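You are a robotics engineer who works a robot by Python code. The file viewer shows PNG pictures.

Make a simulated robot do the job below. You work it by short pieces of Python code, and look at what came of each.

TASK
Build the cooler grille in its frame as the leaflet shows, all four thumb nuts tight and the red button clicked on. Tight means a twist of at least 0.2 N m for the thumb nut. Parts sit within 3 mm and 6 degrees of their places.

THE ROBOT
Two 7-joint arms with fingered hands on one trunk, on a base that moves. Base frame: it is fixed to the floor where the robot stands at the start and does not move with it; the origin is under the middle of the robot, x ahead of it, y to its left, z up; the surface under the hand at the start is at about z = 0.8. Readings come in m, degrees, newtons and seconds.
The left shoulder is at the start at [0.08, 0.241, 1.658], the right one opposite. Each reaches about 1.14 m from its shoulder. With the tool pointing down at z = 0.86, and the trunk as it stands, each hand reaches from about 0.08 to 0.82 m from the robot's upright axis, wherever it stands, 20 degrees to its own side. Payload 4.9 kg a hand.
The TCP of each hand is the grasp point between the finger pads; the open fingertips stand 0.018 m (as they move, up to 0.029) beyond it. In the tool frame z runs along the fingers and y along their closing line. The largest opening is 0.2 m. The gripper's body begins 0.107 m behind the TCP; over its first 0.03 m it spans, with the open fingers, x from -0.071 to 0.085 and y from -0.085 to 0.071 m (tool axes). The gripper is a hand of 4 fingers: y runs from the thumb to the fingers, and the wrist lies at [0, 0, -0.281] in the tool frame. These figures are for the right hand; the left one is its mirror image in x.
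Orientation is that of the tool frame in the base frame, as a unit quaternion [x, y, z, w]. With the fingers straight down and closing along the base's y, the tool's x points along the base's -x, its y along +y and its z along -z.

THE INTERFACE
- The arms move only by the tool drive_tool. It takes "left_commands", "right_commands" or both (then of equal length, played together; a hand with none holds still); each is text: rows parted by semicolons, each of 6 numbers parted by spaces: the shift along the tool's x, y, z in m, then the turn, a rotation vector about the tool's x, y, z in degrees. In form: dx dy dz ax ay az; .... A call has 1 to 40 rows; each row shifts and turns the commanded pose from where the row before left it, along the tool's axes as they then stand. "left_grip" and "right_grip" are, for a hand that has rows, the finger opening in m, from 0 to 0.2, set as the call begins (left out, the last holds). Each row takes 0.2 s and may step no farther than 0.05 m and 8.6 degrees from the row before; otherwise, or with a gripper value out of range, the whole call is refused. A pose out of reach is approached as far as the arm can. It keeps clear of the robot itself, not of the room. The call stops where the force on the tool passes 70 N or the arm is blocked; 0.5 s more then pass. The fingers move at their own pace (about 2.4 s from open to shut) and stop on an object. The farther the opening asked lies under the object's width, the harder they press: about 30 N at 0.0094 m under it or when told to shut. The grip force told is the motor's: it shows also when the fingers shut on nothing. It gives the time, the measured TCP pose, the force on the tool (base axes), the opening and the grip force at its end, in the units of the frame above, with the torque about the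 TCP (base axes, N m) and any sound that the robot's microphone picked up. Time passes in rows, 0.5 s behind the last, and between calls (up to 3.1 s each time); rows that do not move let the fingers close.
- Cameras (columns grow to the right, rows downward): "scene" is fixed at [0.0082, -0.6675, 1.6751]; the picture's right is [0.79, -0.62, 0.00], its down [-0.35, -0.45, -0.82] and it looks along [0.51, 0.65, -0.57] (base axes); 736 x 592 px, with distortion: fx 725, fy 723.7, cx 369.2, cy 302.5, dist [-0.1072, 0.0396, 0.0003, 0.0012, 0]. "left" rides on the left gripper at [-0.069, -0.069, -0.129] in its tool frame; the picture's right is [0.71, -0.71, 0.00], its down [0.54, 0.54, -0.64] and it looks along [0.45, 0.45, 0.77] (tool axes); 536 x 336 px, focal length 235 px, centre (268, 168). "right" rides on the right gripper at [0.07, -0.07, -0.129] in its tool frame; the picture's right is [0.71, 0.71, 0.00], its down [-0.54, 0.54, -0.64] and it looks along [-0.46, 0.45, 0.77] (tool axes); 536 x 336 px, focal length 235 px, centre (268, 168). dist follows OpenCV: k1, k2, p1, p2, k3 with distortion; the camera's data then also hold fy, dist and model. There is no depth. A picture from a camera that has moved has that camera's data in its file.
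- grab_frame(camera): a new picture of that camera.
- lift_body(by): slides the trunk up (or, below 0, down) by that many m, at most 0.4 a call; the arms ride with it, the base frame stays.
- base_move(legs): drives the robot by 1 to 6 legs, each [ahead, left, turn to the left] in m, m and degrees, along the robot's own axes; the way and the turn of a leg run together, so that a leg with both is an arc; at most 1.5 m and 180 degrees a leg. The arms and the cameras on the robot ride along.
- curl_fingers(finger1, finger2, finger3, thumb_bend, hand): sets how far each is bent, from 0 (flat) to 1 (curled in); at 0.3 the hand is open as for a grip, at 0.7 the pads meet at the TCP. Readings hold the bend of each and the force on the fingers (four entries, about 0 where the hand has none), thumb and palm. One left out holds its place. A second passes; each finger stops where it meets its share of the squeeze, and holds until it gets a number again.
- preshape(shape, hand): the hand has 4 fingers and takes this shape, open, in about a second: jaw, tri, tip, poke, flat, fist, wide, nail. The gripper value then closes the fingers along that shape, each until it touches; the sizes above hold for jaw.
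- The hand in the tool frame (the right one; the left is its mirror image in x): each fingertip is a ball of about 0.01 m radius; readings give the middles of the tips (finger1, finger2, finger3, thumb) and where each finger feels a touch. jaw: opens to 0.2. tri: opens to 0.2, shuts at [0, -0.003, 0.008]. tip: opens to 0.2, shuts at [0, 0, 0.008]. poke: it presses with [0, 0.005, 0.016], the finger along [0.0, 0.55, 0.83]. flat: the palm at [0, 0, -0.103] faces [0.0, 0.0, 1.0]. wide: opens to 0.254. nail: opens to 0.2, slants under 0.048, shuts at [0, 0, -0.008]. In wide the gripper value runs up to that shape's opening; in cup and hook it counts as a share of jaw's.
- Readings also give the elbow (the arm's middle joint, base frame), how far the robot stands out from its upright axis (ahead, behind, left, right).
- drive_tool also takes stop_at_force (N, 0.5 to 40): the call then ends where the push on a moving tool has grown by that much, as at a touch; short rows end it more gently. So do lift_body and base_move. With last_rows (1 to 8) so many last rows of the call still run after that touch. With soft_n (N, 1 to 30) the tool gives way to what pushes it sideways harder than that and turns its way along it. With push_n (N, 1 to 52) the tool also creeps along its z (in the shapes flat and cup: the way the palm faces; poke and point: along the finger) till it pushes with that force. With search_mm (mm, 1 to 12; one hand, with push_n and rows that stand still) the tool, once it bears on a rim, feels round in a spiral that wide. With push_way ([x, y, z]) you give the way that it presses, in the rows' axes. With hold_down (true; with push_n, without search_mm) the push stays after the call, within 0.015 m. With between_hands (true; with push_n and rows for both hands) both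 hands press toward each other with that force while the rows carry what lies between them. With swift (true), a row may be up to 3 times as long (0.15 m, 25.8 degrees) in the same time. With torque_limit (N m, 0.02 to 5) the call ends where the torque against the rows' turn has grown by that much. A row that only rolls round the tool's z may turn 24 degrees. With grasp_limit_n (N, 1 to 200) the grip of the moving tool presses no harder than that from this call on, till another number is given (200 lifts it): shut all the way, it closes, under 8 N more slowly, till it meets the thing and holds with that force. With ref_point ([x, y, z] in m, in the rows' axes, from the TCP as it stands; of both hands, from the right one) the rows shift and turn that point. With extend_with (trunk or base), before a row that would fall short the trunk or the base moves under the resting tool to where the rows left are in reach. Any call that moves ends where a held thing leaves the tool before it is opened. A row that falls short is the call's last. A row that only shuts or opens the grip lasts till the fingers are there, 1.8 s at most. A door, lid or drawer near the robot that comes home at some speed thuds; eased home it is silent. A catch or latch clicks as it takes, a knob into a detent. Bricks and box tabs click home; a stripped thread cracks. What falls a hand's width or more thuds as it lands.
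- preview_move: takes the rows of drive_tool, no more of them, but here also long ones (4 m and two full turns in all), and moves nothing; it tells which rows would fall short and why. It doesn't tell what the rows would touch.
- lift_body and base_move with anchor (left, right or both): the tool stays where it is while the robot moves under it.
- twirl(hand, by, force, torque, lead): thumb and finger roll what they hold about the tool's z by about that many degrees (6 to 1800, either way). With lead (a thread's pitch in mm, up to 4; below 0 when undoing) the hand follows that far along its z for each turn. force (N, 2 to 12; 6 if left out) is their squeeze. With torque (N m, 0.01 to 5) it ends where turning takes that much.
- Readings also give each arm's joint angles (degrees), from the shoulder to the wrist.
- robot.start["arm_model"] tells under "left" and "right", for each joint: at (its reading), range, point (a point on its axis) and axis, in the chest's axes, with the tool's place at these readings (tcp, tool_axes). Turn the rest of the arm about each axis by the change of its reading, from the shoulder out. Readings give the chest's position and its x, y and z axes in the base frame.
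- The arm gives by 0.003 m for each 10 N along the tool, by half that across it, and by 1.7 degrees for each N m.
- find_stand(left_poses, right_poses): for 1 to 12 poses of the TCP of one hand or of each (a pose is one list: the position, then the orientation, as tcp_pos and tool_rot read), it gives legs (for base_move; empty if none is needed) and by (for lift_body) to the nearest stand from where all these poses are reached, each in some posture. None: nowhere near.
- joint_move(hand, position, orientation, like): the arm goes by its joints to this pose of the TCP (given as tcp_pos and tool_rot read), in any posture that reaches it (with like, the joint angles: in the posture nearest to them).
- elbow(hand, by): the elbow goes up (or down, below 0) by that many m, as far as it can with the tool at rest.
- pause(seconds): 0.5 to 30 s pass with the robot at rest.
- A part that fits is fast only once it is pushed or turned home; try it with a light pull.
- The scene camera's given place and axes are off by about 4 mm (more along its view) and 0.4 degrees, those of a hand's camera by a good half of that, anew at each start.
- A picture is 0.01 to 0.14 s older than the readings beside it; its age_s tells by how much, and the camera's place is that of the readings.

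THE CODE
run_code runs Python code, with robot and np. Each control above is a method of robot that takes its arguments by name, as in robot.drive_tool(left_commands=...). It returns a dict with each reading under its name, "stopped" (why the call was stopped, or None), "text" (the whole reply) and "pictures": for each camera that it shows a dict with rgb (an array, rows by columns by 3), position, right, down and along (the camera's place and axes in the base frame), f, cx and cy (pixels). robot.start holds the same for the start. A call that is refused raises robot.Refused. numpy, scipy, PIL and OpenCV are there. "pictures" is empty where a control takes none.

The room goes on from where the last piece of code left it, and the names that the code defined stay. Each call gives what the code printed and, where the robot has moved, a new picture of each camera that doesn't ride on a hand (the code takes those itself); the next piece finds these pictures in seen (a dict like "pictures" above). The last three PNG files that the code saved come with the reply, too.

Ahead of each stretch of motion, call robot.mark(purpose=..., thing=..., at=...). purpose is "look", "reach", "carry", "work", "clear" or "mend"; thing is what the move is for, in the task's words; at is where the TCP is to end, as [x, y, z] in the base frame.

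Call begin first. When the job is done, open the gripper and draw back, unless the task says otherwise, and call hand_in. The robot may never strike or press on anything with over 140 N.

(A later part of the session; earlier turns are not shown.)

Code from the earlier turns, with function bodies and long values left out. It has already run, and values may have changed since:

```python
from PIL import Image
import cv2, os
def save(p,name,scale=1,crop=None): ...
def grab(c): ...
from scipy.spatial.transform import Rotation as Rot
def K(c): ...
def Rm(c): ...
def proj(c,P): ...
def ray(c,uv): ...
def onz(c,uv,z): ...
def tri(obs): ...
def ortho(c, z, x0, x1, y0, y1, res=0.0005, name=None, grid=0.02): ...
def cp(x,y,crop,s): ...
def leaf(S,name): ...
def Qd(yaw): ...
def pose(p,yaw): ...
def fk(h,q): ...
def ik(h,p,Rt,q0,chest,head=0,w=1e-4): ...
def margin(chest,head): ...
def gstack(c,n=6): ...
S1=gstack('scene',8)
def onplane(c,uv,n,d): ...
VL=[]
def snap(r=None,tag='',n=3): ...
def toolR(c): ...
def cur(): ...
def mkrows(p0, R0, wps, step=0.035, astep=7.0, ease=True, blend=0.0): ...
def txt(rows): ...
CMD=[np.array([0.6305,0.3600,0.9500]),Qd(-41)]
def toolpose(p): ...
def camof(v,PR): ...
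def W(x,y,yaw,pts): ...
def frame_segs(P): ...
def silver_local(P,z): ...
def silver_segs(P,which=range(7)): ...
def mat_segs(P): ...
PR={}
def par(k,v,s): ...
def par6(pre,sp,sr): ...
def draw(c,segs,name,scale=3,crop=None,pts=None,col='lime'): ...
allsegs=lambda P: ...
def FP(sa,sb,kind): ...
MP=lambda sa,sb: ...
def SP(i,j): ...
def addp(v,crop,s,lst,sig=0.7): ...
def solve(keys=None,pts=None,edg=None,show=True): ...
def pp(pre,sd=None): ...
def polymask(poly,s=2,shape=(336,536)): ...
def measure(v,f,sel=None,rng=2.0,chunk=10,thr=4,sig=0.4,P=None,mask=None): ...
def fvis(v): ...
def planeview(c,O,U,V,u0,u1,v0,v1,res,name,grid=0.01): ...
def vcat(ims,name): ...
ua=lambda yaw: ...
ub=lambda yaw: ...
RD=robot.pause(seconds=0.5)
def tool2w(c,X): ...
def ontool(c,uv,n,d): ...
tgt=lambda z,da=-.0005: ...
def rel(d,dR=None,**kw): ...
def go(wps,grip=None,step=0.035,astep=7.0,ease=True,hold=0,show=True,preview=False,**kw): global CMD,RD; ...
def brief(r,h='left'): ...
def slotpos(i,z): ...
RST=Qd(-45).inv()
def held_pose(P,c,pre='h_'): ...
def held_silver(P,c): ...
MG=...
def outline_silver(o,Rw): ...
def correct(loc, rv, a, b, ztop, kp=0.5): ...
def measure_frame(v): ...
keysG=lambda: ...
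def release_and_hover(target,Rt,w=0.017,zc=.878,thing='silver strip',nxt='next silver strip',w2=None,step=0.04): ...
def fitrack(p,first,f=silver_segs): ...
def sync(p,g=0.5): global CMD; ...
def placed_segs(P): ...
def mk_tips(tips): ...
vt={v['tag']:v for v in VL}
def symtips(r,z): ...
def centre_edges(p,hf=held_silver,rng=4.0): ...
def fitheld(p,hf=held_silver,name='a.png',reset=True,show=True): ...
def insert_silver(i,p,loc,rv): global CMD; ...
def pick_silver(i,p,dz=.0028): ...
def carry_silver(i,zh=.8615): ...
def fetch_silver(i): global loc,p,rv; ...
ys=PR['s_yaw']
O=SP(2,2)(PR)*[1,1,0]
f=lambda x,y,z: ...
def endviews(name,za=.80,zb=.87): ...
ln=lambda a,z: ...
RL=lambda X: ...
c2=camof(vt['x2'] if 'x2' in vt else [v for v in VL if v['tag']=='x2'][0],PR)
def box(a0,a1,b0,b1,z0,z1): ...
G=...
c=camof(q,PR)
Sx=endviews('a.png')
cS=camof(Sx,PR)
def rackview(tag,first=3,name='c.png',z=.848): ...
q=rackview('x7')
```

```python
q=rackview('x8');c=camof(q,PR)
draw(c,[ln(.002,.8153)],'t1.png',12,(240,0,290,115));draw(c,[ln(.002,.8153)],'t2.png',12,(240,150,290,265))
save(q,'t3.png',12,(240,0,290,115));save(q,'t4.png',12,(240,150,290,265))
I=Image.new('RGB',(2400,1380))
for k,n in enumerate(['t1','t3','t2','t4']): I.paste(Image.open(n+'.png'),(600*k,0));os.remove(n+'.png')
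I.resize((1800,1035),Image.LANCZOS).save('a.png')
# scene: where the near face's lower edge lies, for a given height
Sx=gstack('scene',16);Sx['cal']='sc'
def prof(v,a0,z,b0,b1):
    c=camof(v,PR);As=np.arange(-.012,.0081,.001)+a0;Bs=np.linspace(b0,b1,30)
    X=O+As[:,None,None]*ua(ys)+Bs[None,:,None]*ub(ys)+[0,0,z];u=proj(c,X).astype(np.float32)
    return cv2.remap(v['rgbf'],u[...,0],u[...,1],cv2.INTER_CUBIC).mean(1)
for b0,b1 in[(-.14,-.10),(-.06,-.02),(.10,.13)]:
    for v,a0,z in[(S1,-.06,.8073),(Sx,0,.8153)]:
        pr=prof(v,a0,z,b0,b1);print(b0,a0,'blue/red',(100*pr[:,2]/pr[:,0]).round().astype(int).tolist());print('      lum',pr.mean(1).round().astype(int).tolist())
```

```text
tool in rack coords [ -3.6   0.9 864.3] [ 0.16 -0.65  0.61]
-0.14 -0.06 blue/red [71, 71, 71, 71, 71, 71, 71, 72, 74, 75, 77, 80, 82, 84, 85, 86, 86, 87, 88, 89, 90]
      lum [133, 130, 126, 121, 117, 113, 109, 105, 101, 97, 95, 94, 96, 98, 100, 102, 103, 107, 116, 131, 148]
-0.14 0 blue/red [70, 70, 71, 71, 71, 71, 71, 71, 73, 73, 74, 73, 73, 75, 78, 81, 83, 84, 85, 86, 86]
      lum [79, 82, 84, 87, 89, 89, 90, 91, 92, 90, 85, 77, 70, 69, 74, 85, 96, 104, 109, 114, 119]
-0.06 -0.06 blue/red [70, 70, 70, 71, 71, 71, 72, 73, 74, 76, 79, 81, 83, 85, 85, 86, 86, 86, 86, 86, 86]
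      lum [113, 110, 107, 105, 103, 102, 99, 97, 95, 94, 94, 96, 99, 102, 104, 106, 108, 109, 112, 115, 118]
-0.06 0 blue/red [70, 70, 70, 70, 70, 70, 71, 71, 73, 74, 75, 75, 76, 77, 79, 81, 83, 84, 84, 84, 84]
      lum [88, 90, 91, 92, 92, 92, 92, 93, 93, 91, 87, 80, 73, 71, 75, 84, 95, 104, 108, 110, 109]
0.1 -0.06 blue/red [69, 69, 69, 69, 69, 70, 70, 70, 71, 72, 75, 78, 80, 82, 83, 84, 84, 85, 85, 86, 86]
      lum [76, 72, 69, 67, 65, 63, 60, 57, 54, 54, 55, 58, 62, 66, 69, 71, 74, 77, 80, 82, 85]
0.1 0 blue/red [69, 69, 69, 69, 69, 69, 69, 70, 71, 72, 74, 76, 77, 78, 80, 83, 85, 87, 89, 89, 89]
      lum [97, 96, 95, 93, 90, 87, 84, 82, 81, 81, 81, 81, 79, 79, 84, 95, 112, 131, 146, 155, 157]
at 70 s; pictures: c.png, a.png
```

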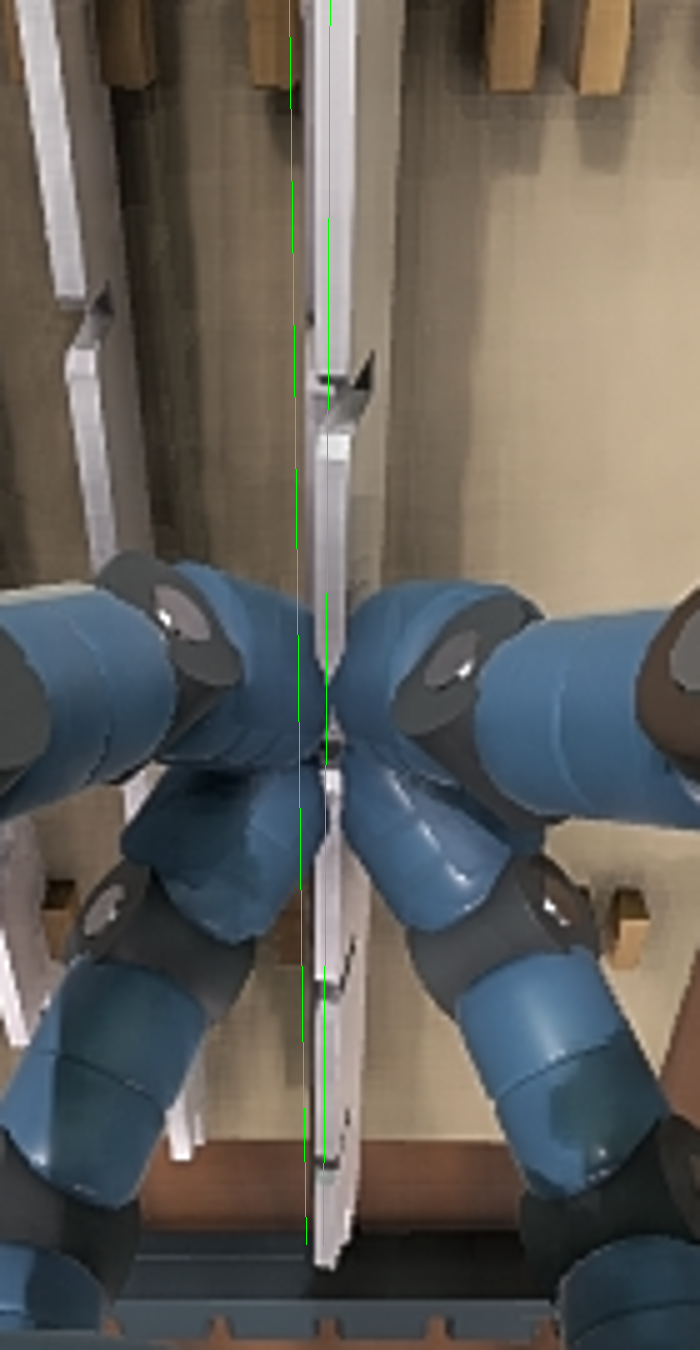

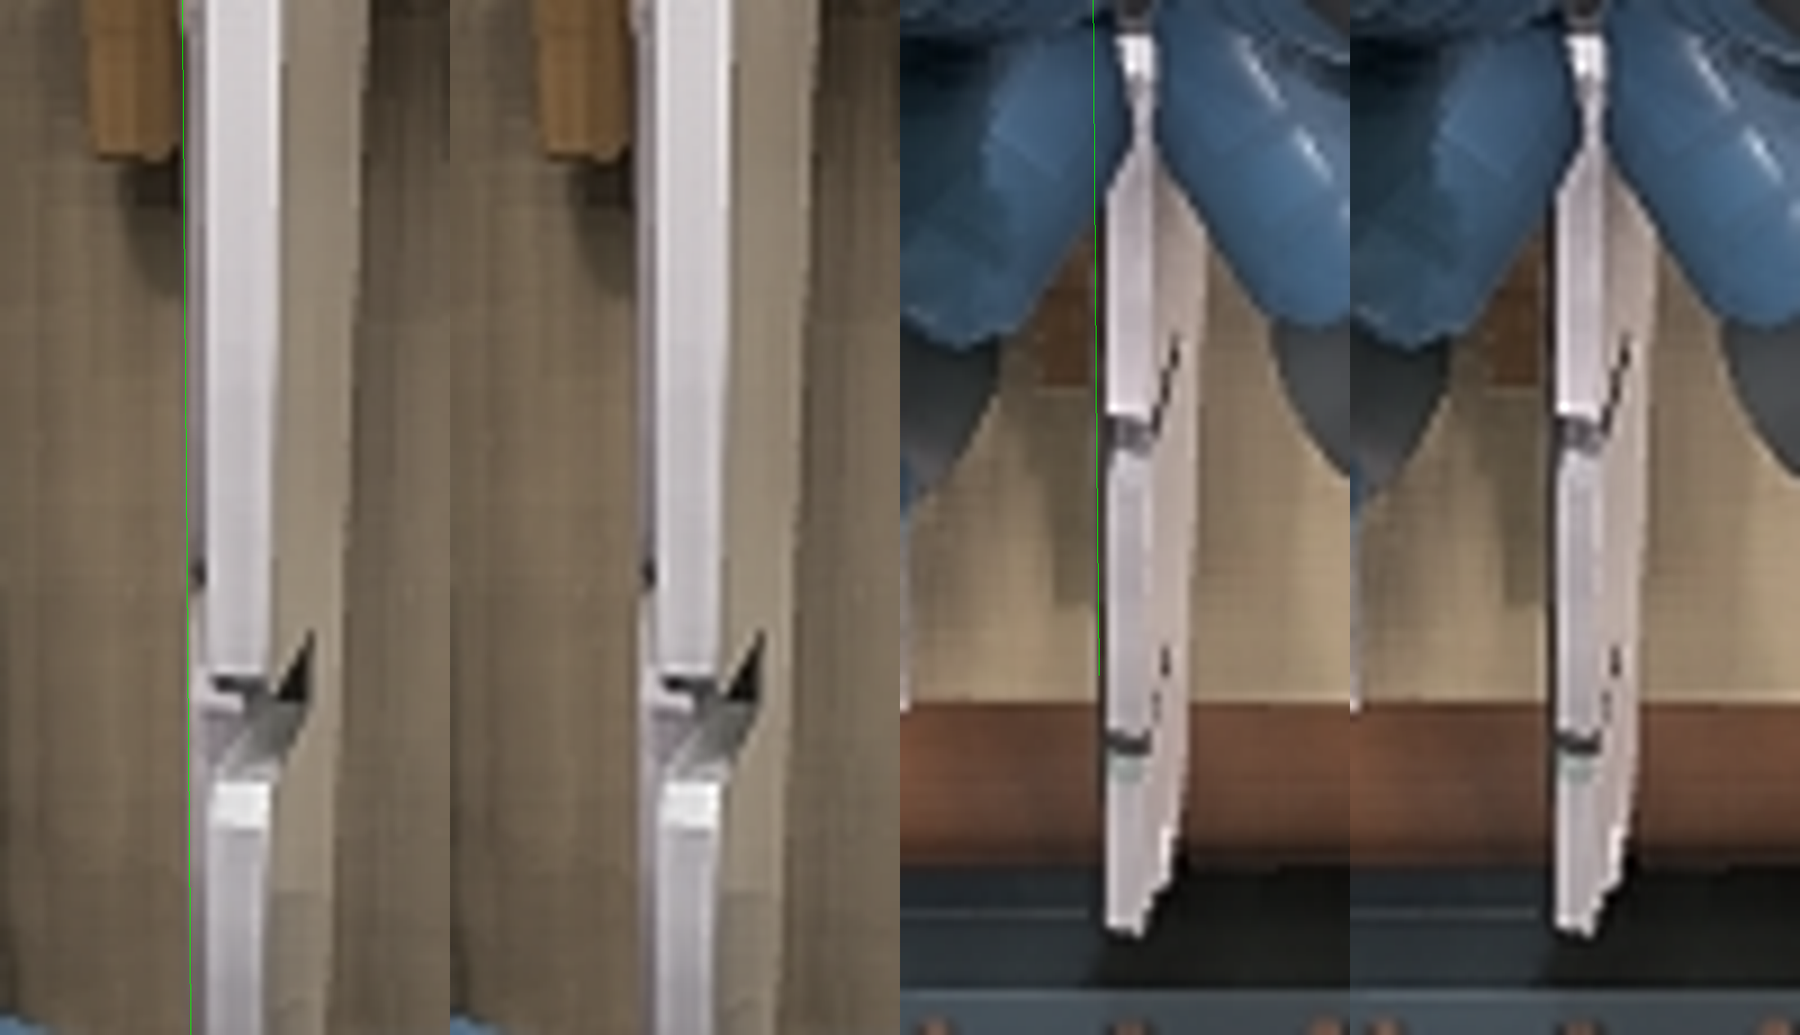

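```python
rel(ua(ys)*.0003+[0,0,.0005],dR=[0,0,-.35],show=False)
rel([0,0,-.011],step=.0007,ease=False,stop_at_force=2.5)
Sx=endviews('a.png');cS=camof(Sx,PR);draw(cS,G,'b.png',11,(315,315,450,420));q=rackview('x9')
```

```text
err mm [ 0.8 -0.4 -0.7] deg [0.12 0.15 0.22]
t 73.1 STOPPED pos [0.6623, 0.127, 0.862] F [0.0, 0.3, 0.4] T [-0.05, -0.01, -0.01] w 0.0145 gf 20.3 ff [20.0, 19.4, 21.3, 20.3, 0.0]
   q [-41.8, 22.2, 41.7, 87.0, -14.9, -102.7, 48.6] tips [[-11.8, 1.4, 5.7], [-1.2, 12.2, 5.8], [11.5, -2.0, 6.4], [0.2, -12.8, 5.5]]
   >> left_touch: [[-0.0088, -0.0029, 0.0132], [0.003, 0.0081, 0.0051], [0.0075, 0.0023, 0.0109], [-0.0024, -0.0083, 0.0062]]
   >> stopped in row 8 (left hand): the force on the tool changed by as much as was asked; the commanded pose now lies on the row's line, as far along as the tool got
   err mm [ 2.6 -0.7  0. ] deg [-0.17  0.01  0.32]
tool in rack coords [ -2.3   1.  861.4] [-0.05 -0.67  0.65]
at 73 s; pictures: scene, a.png, b.png, c.png
```

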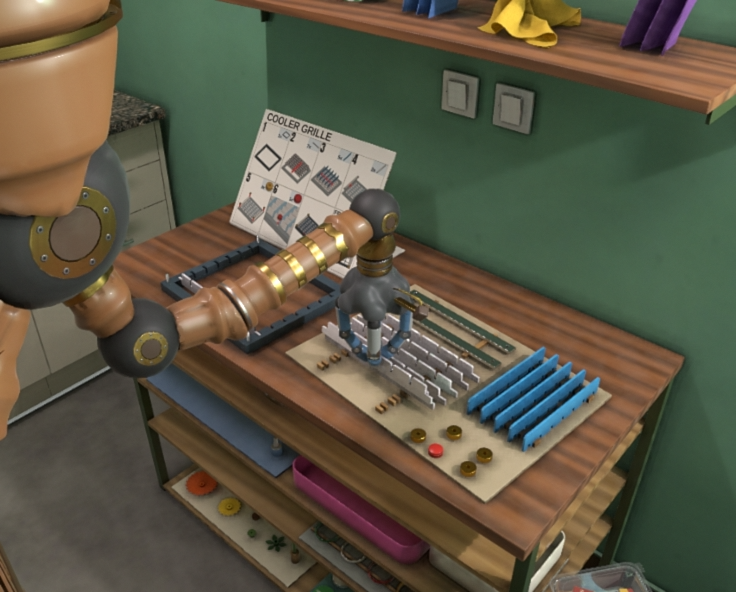

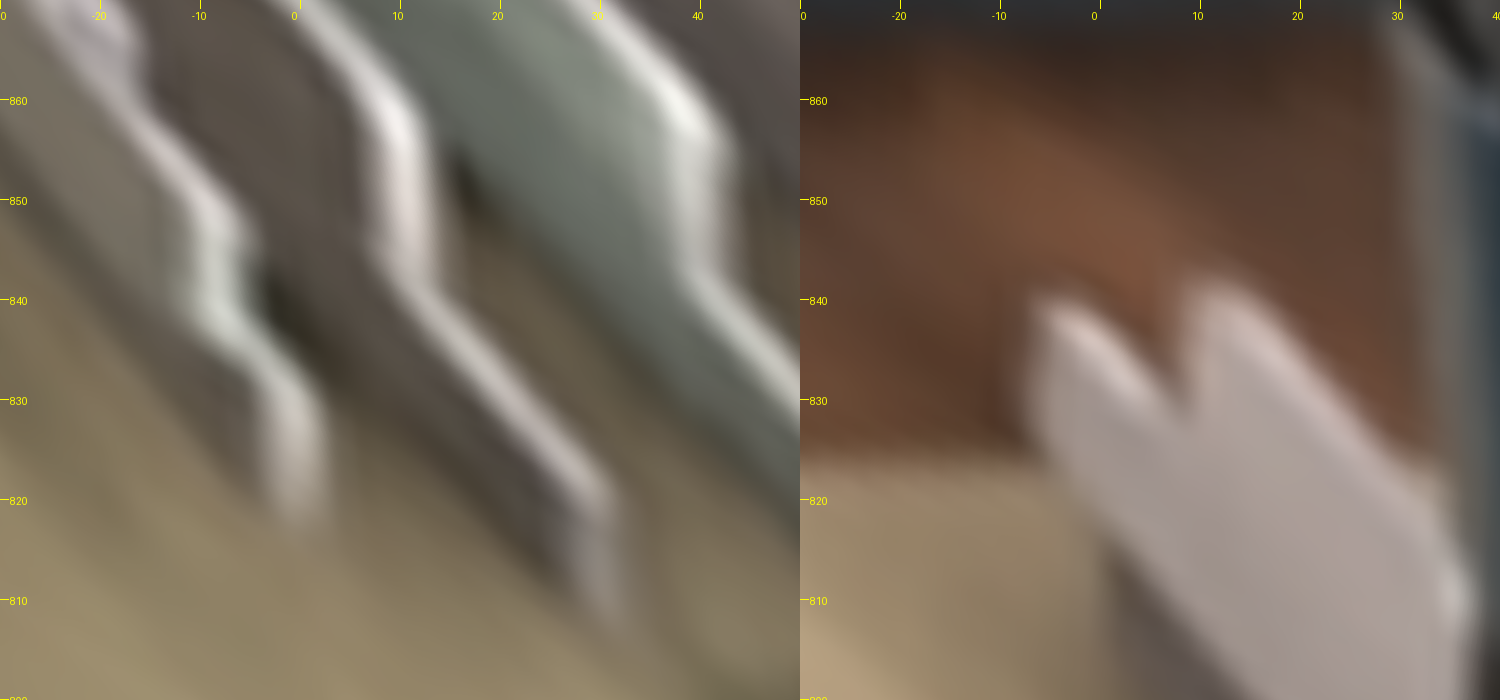

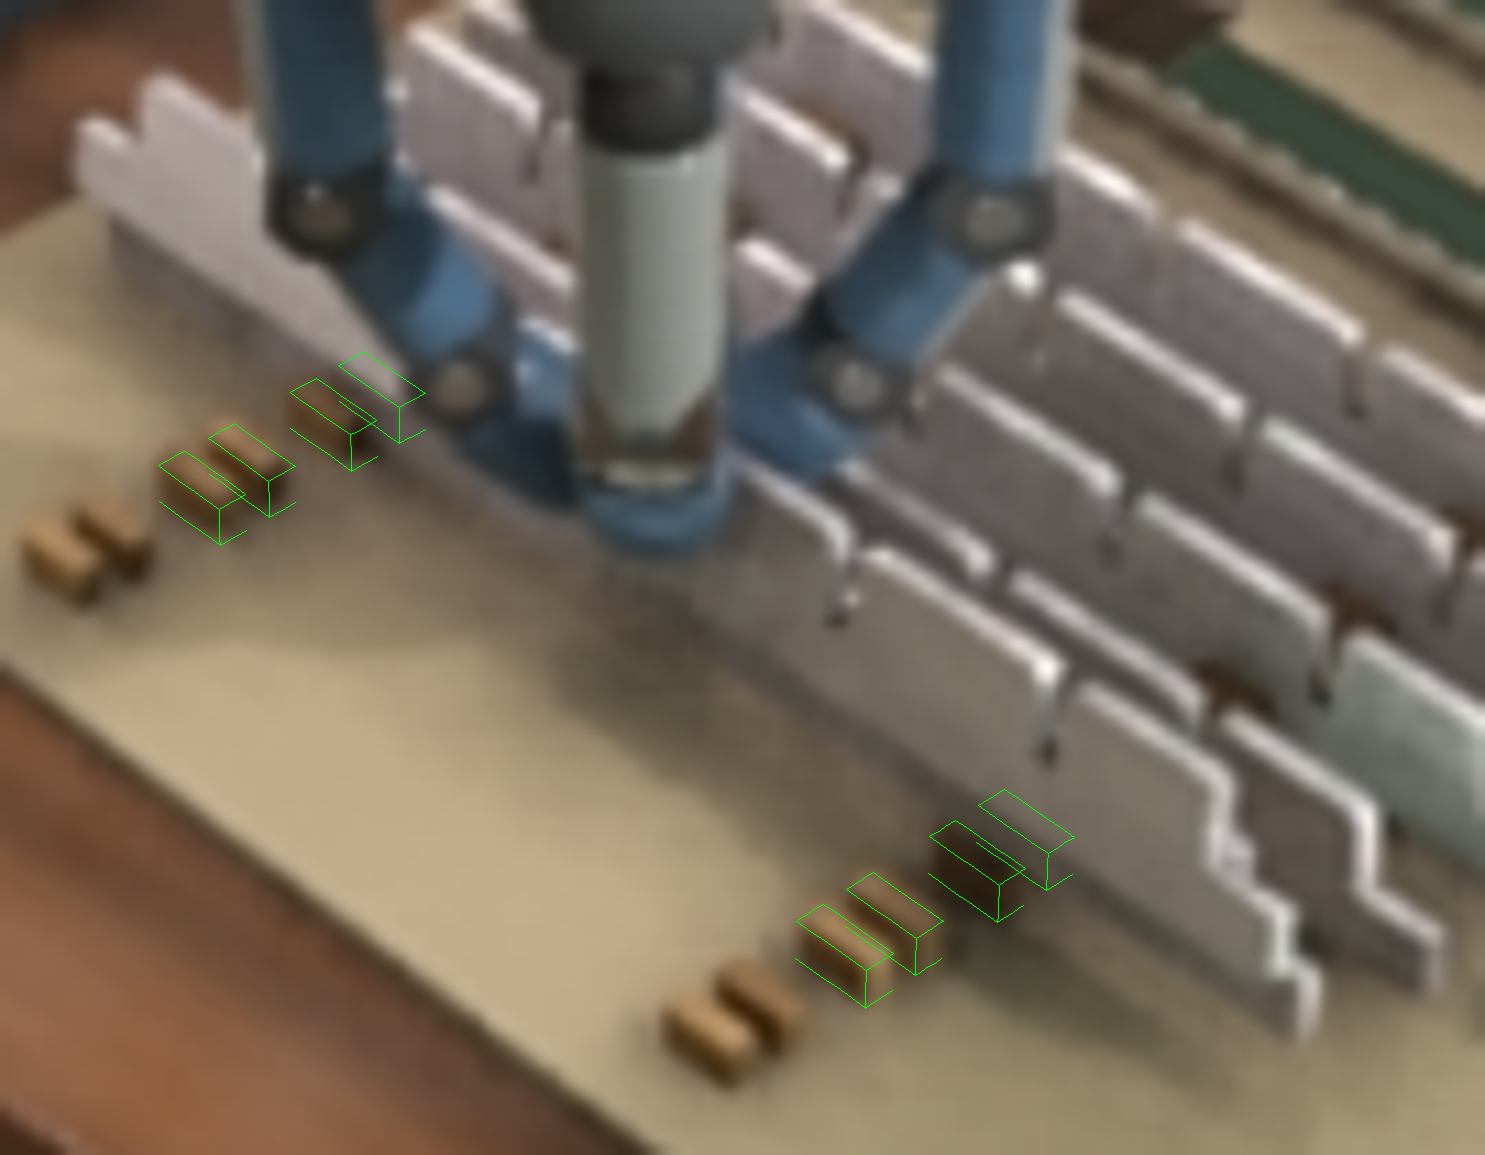

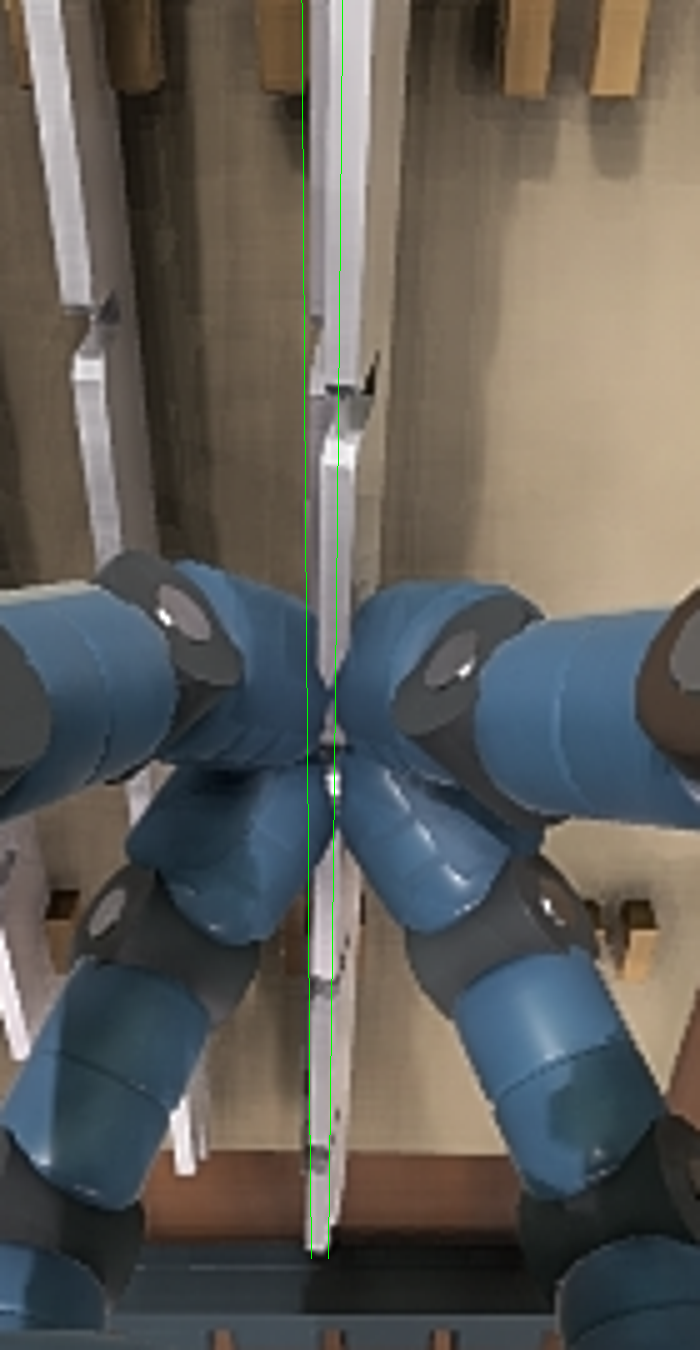

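```python
rel(ua(ys)*.0006+[0,0,.0003],dR=[0,0,.15],show=False)
rel([0,0,-.008],step=.0007,ease=False,stop_at_force=2.5)
Sx=endviews('a.png');cS=camof(Sx,PR);draw(cS,G,'b.png',11,(315,315,450,420));q=rackview('x10')
```

```text
err mm [ 1.9 -0.9 -0.3] deg [-0.17  0.01  0.17]
t 74.6 STOPPED pos [0.6621, 0.1269, 0.8621] F [0.5, 0.5, 0.0] T [-0.06, -0.02, -0.04] w 0.0142 gf 20.2 ff [20.0, 19.3, 21.2, 20.3, 0.0]
   q [-41.8, 22.1, 41.7, 87.0, -14.9, -102.7, 48.6] tips [[-11.8, 1.4, 5.7], [-1.2, 12.2, 5.8], [11.5, -2.0, 6.4], [0.2, -12.8, 5.5]]
   >> left_touch: [[-0.0094, -0.0031, 0.0129], [0.0032, 0.0073, 0.0051], [0.0077, 0.0023, 0.011], [-0.0029, -0.0088, 0.0063]]
   >> stopped in row 4 (left hand): the force on the tool changed by as much as was asked; the commanded pose now lies on the row's line, as far along as the tool got
   err mm [ 1.8 -0.9  0. ] deg [-0.13  0.12  0.17]
tool in rack coords [ -2.5   1.  861.6] [-0.05 -0.63  0.66]
at 75 s; pictures: scene, a.png, b.png, c.png
```

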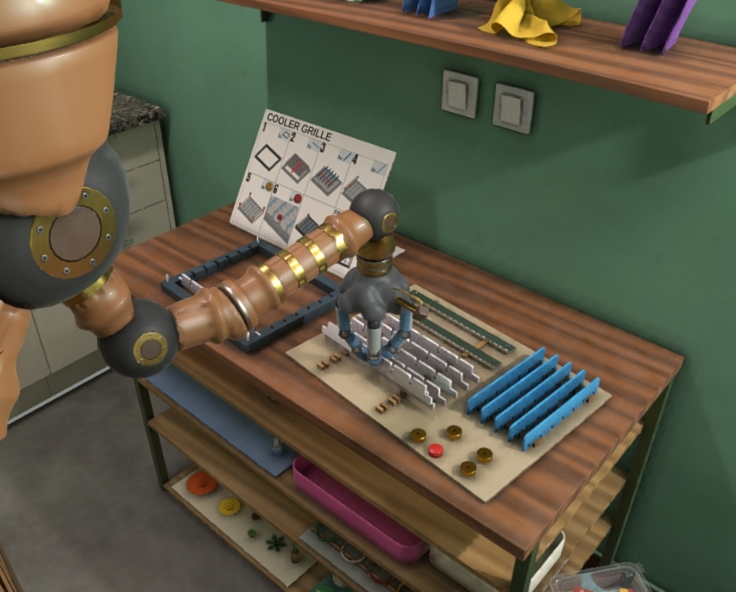

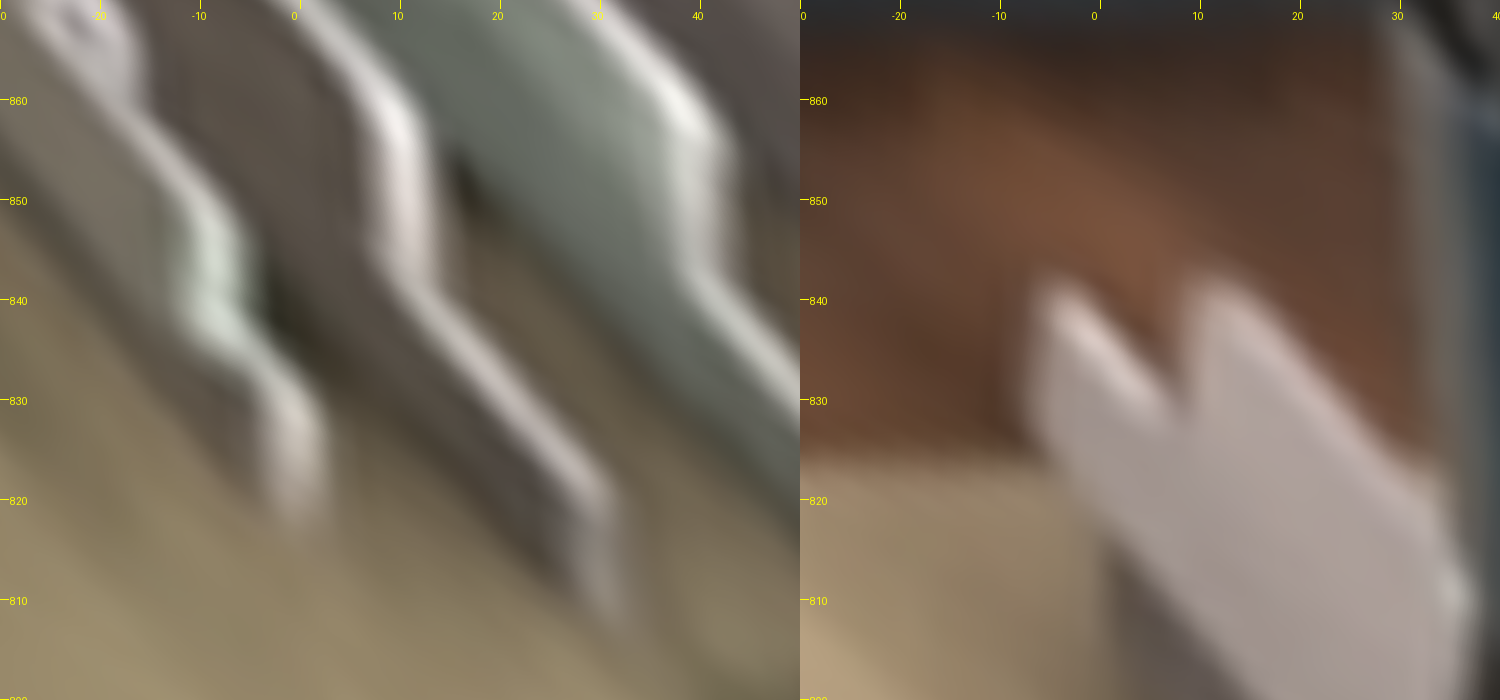

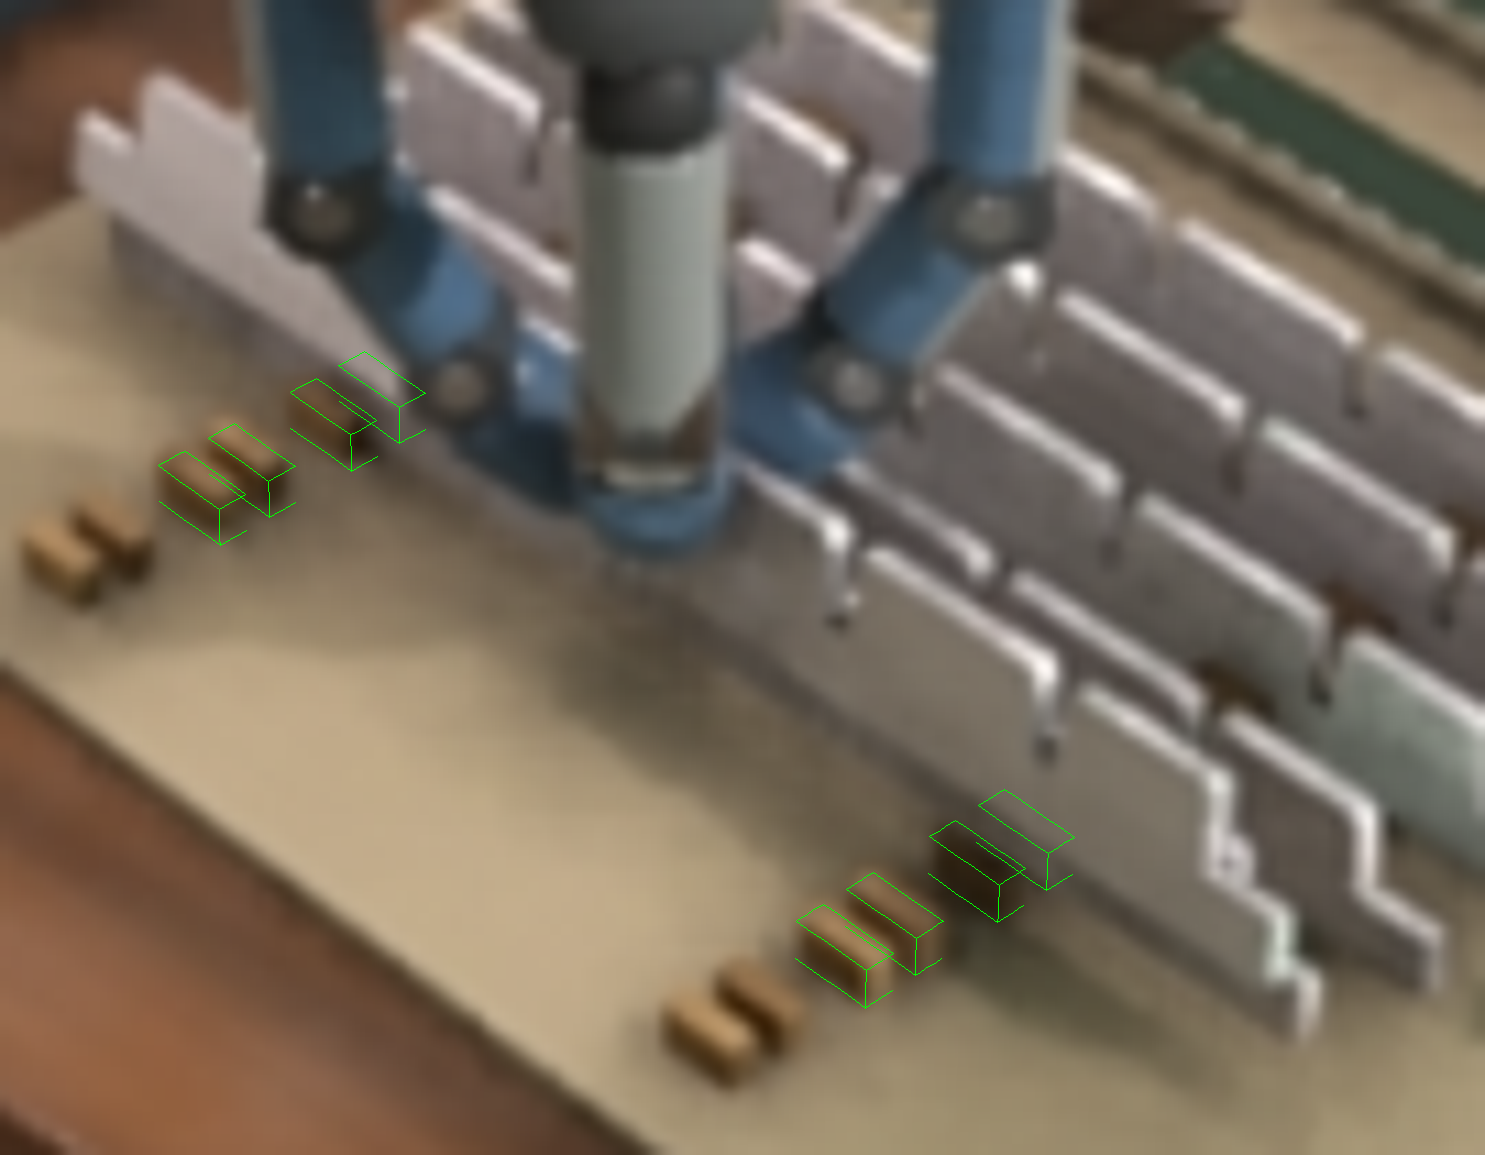

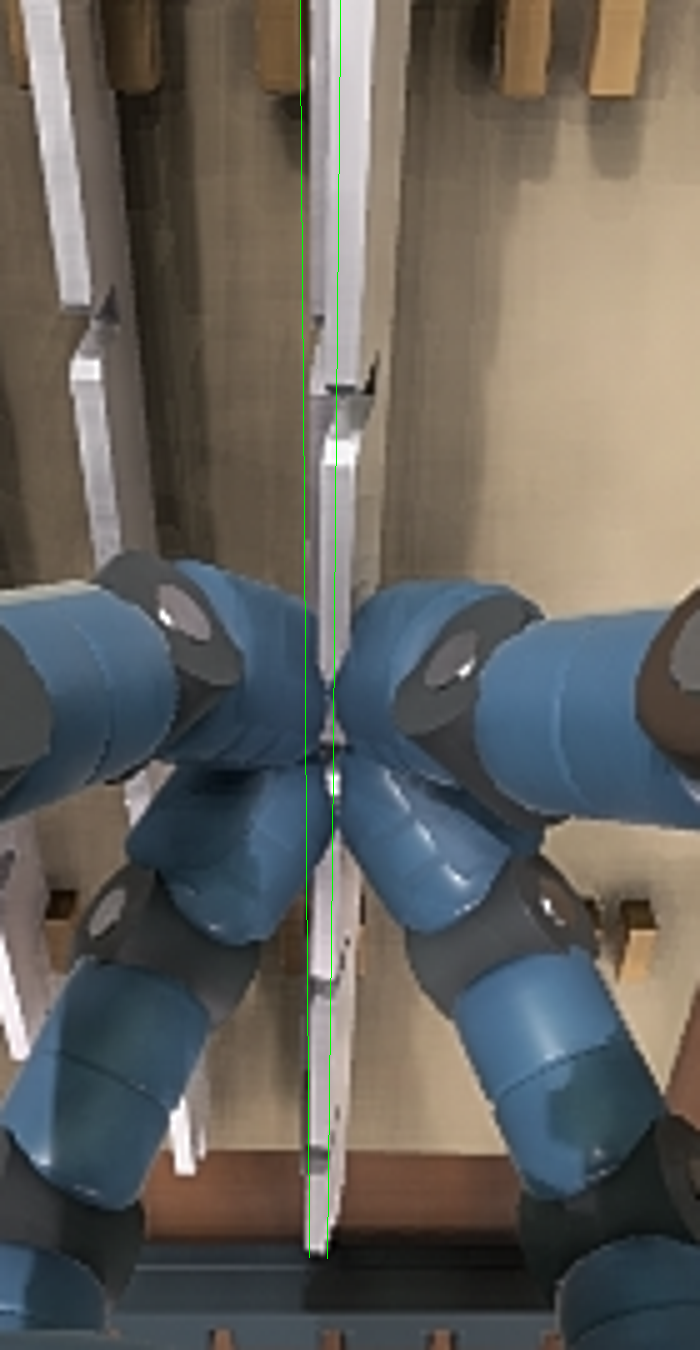

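```python
def resync():
    global CMD
    CMD=[np.array(RD['left_tcp_pos']),CMD[1]]
rel(ua(ys)*.0016,dR=[0,0,.6],step=.0002,astep=.1,ease=False,hold=6,push_n=2);resync()
Sx=endviews('a.png');cS=camof(Sx,PR);draw(cS,G,'b.png',11,(315,315,450,420));q=rackview('x11',z=.838)
```

```text
t 77.8  pos [0.6624, 0.1279, 0.8612] F [-0.7, 0.9, 0.9] T [-0.08, 0.01, -0.02] w 0.014 gf 19.7 ff [20.5, 19.9, 21.2, 21.9, 0.0]
   q [-41.7, 22.3, 41.7, 86.7, -14.9, -102.6, 49.0] tips [[-11.8, 1.4, 5.7], [-1.2, 12.2, 5.8], [11.5, -2.0, 6.4], [0.2, -12.8, 5.5]]
   >> left_touch: [[-0.0091, -0.0035, 0.0129], [0.0029, 0.008, 0.0045], [0.0072, 0.0017, 0.0101], [-0.0036, -0.0079, 0.006]]
   err mm [ 0.5  0.  -0.9] deg [ 0.04 -0.07  0.08]
tool in rack coords [ -1.3   1.5 861.1] [-0.04 -0.72  1.16]
at 78 s; pictures: scene, a.png, b.png, c.png
```

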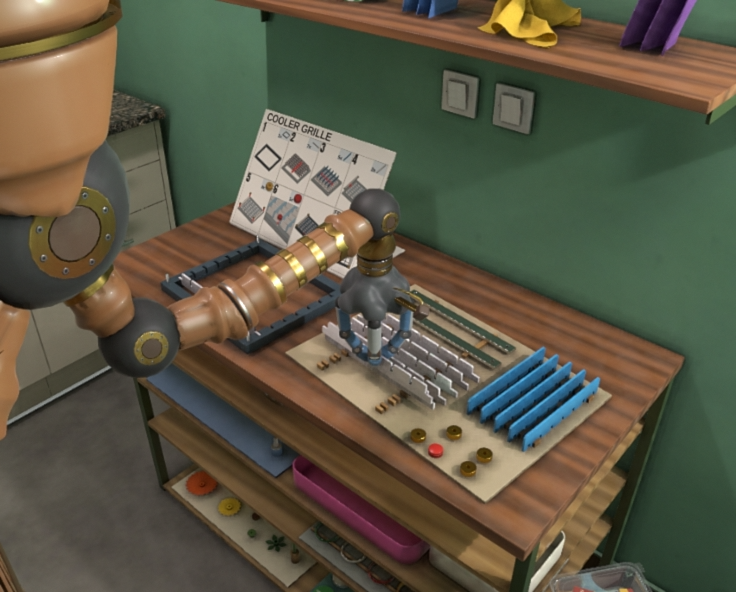

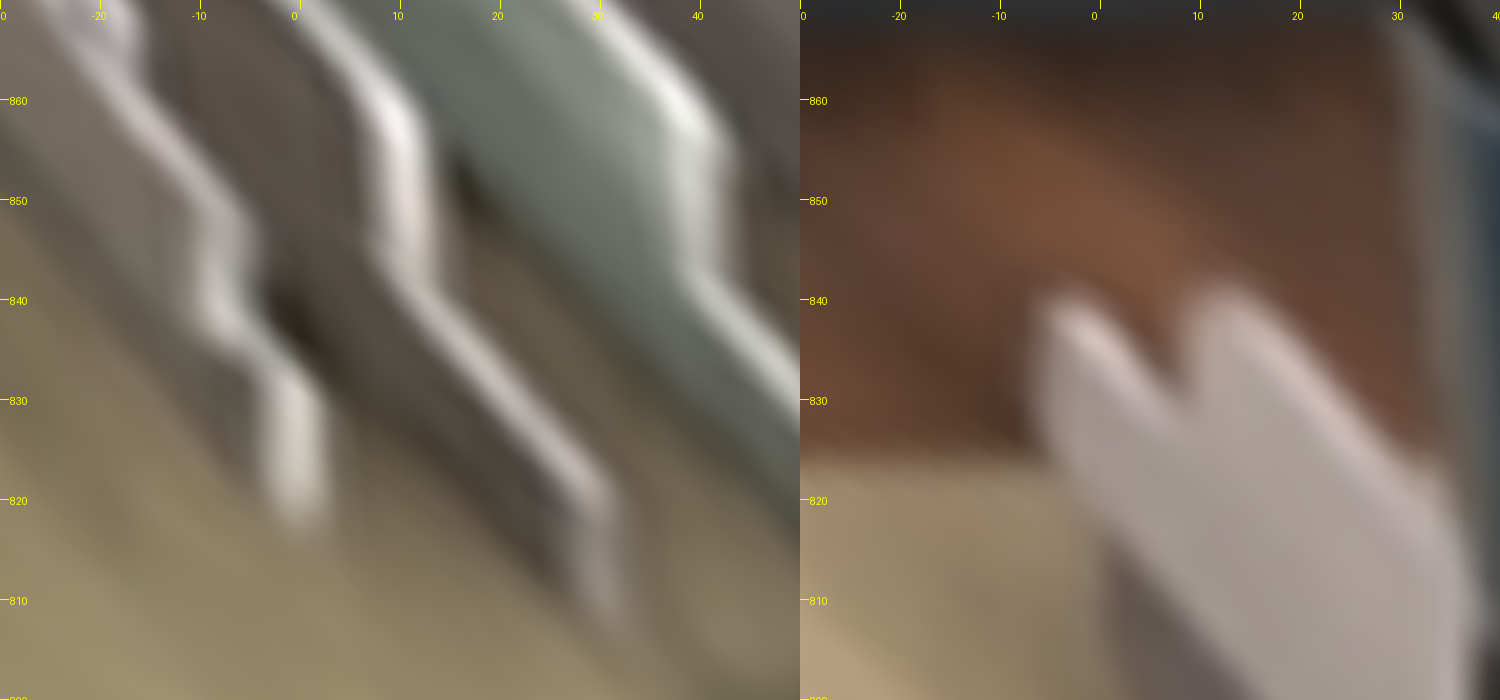

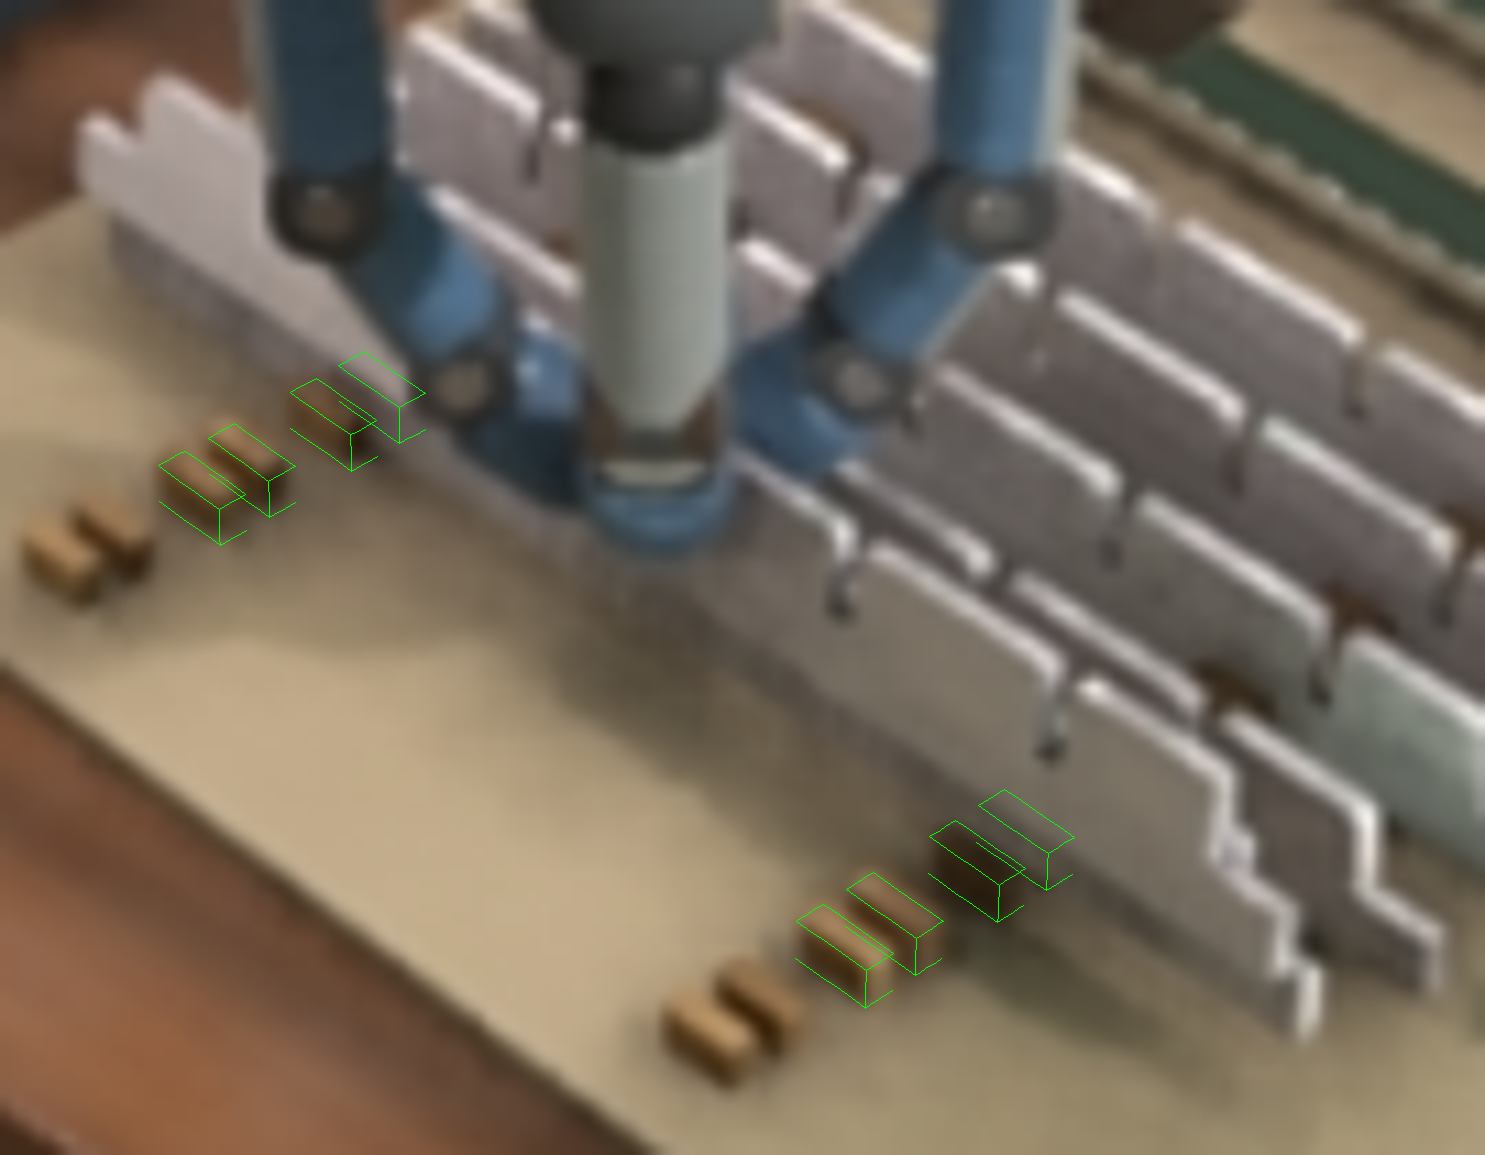

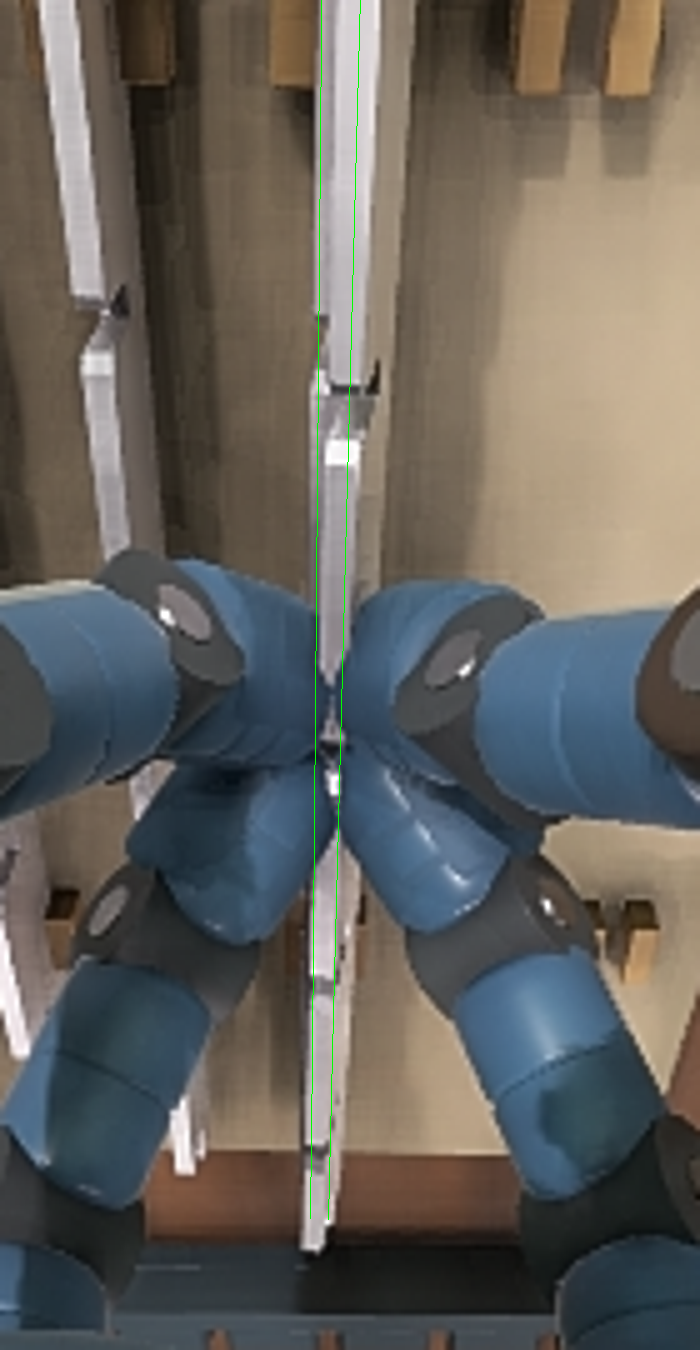

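```python
rel([0,0,.0025],show=False)
Sx=endviews('a.png');q=rackview('x12',z=.8153)
for b0,b1 in[(-.14,-.10),(-.06,-.02)]:
    pr=prof(Sx,0,.8153,b0,b1);print(b0,'blue/red',(100*pr[:,2]/pr[:,0]).round().astype(int).tolist());print('      lum',pr.mean(1).round().astype(int).tolist())
```

```text
err mm [ 1.3 -1.2 -1.3] deg [ 0.04 -0.07  0.08]
tool in rack coords [ -1.4   1.2 862.5] [-0.04 -0.71  1.16]
-0.14 blue/red [70, 71, 71, 71, 70, 70, 70, 71, 72, 73, 74, 75, 76, 77, 78, 79, 80, 81, 82, 83, 85]
      lum [92, 96, 99, 100, 99, 99, 98, 98, 98, 98, 95, 90, 85, 81, 80, 80, 83, 88, 95, 103, 111]
-0.06 blue/red [70, 70, 70, 70, 70, 71, 71, 72, 73, 75, 76, 77, 79, 80, 81, 81, 81, 82, 82, 82, 82]
      lum [92, 93, 93, 93, 93, 93, 93, 92, 90, 87, 84, 81, 79, 78, 78, 79, 81, 86, 92, 98, 102]
at 78 s; pictures: scene, a.png, c.png
```

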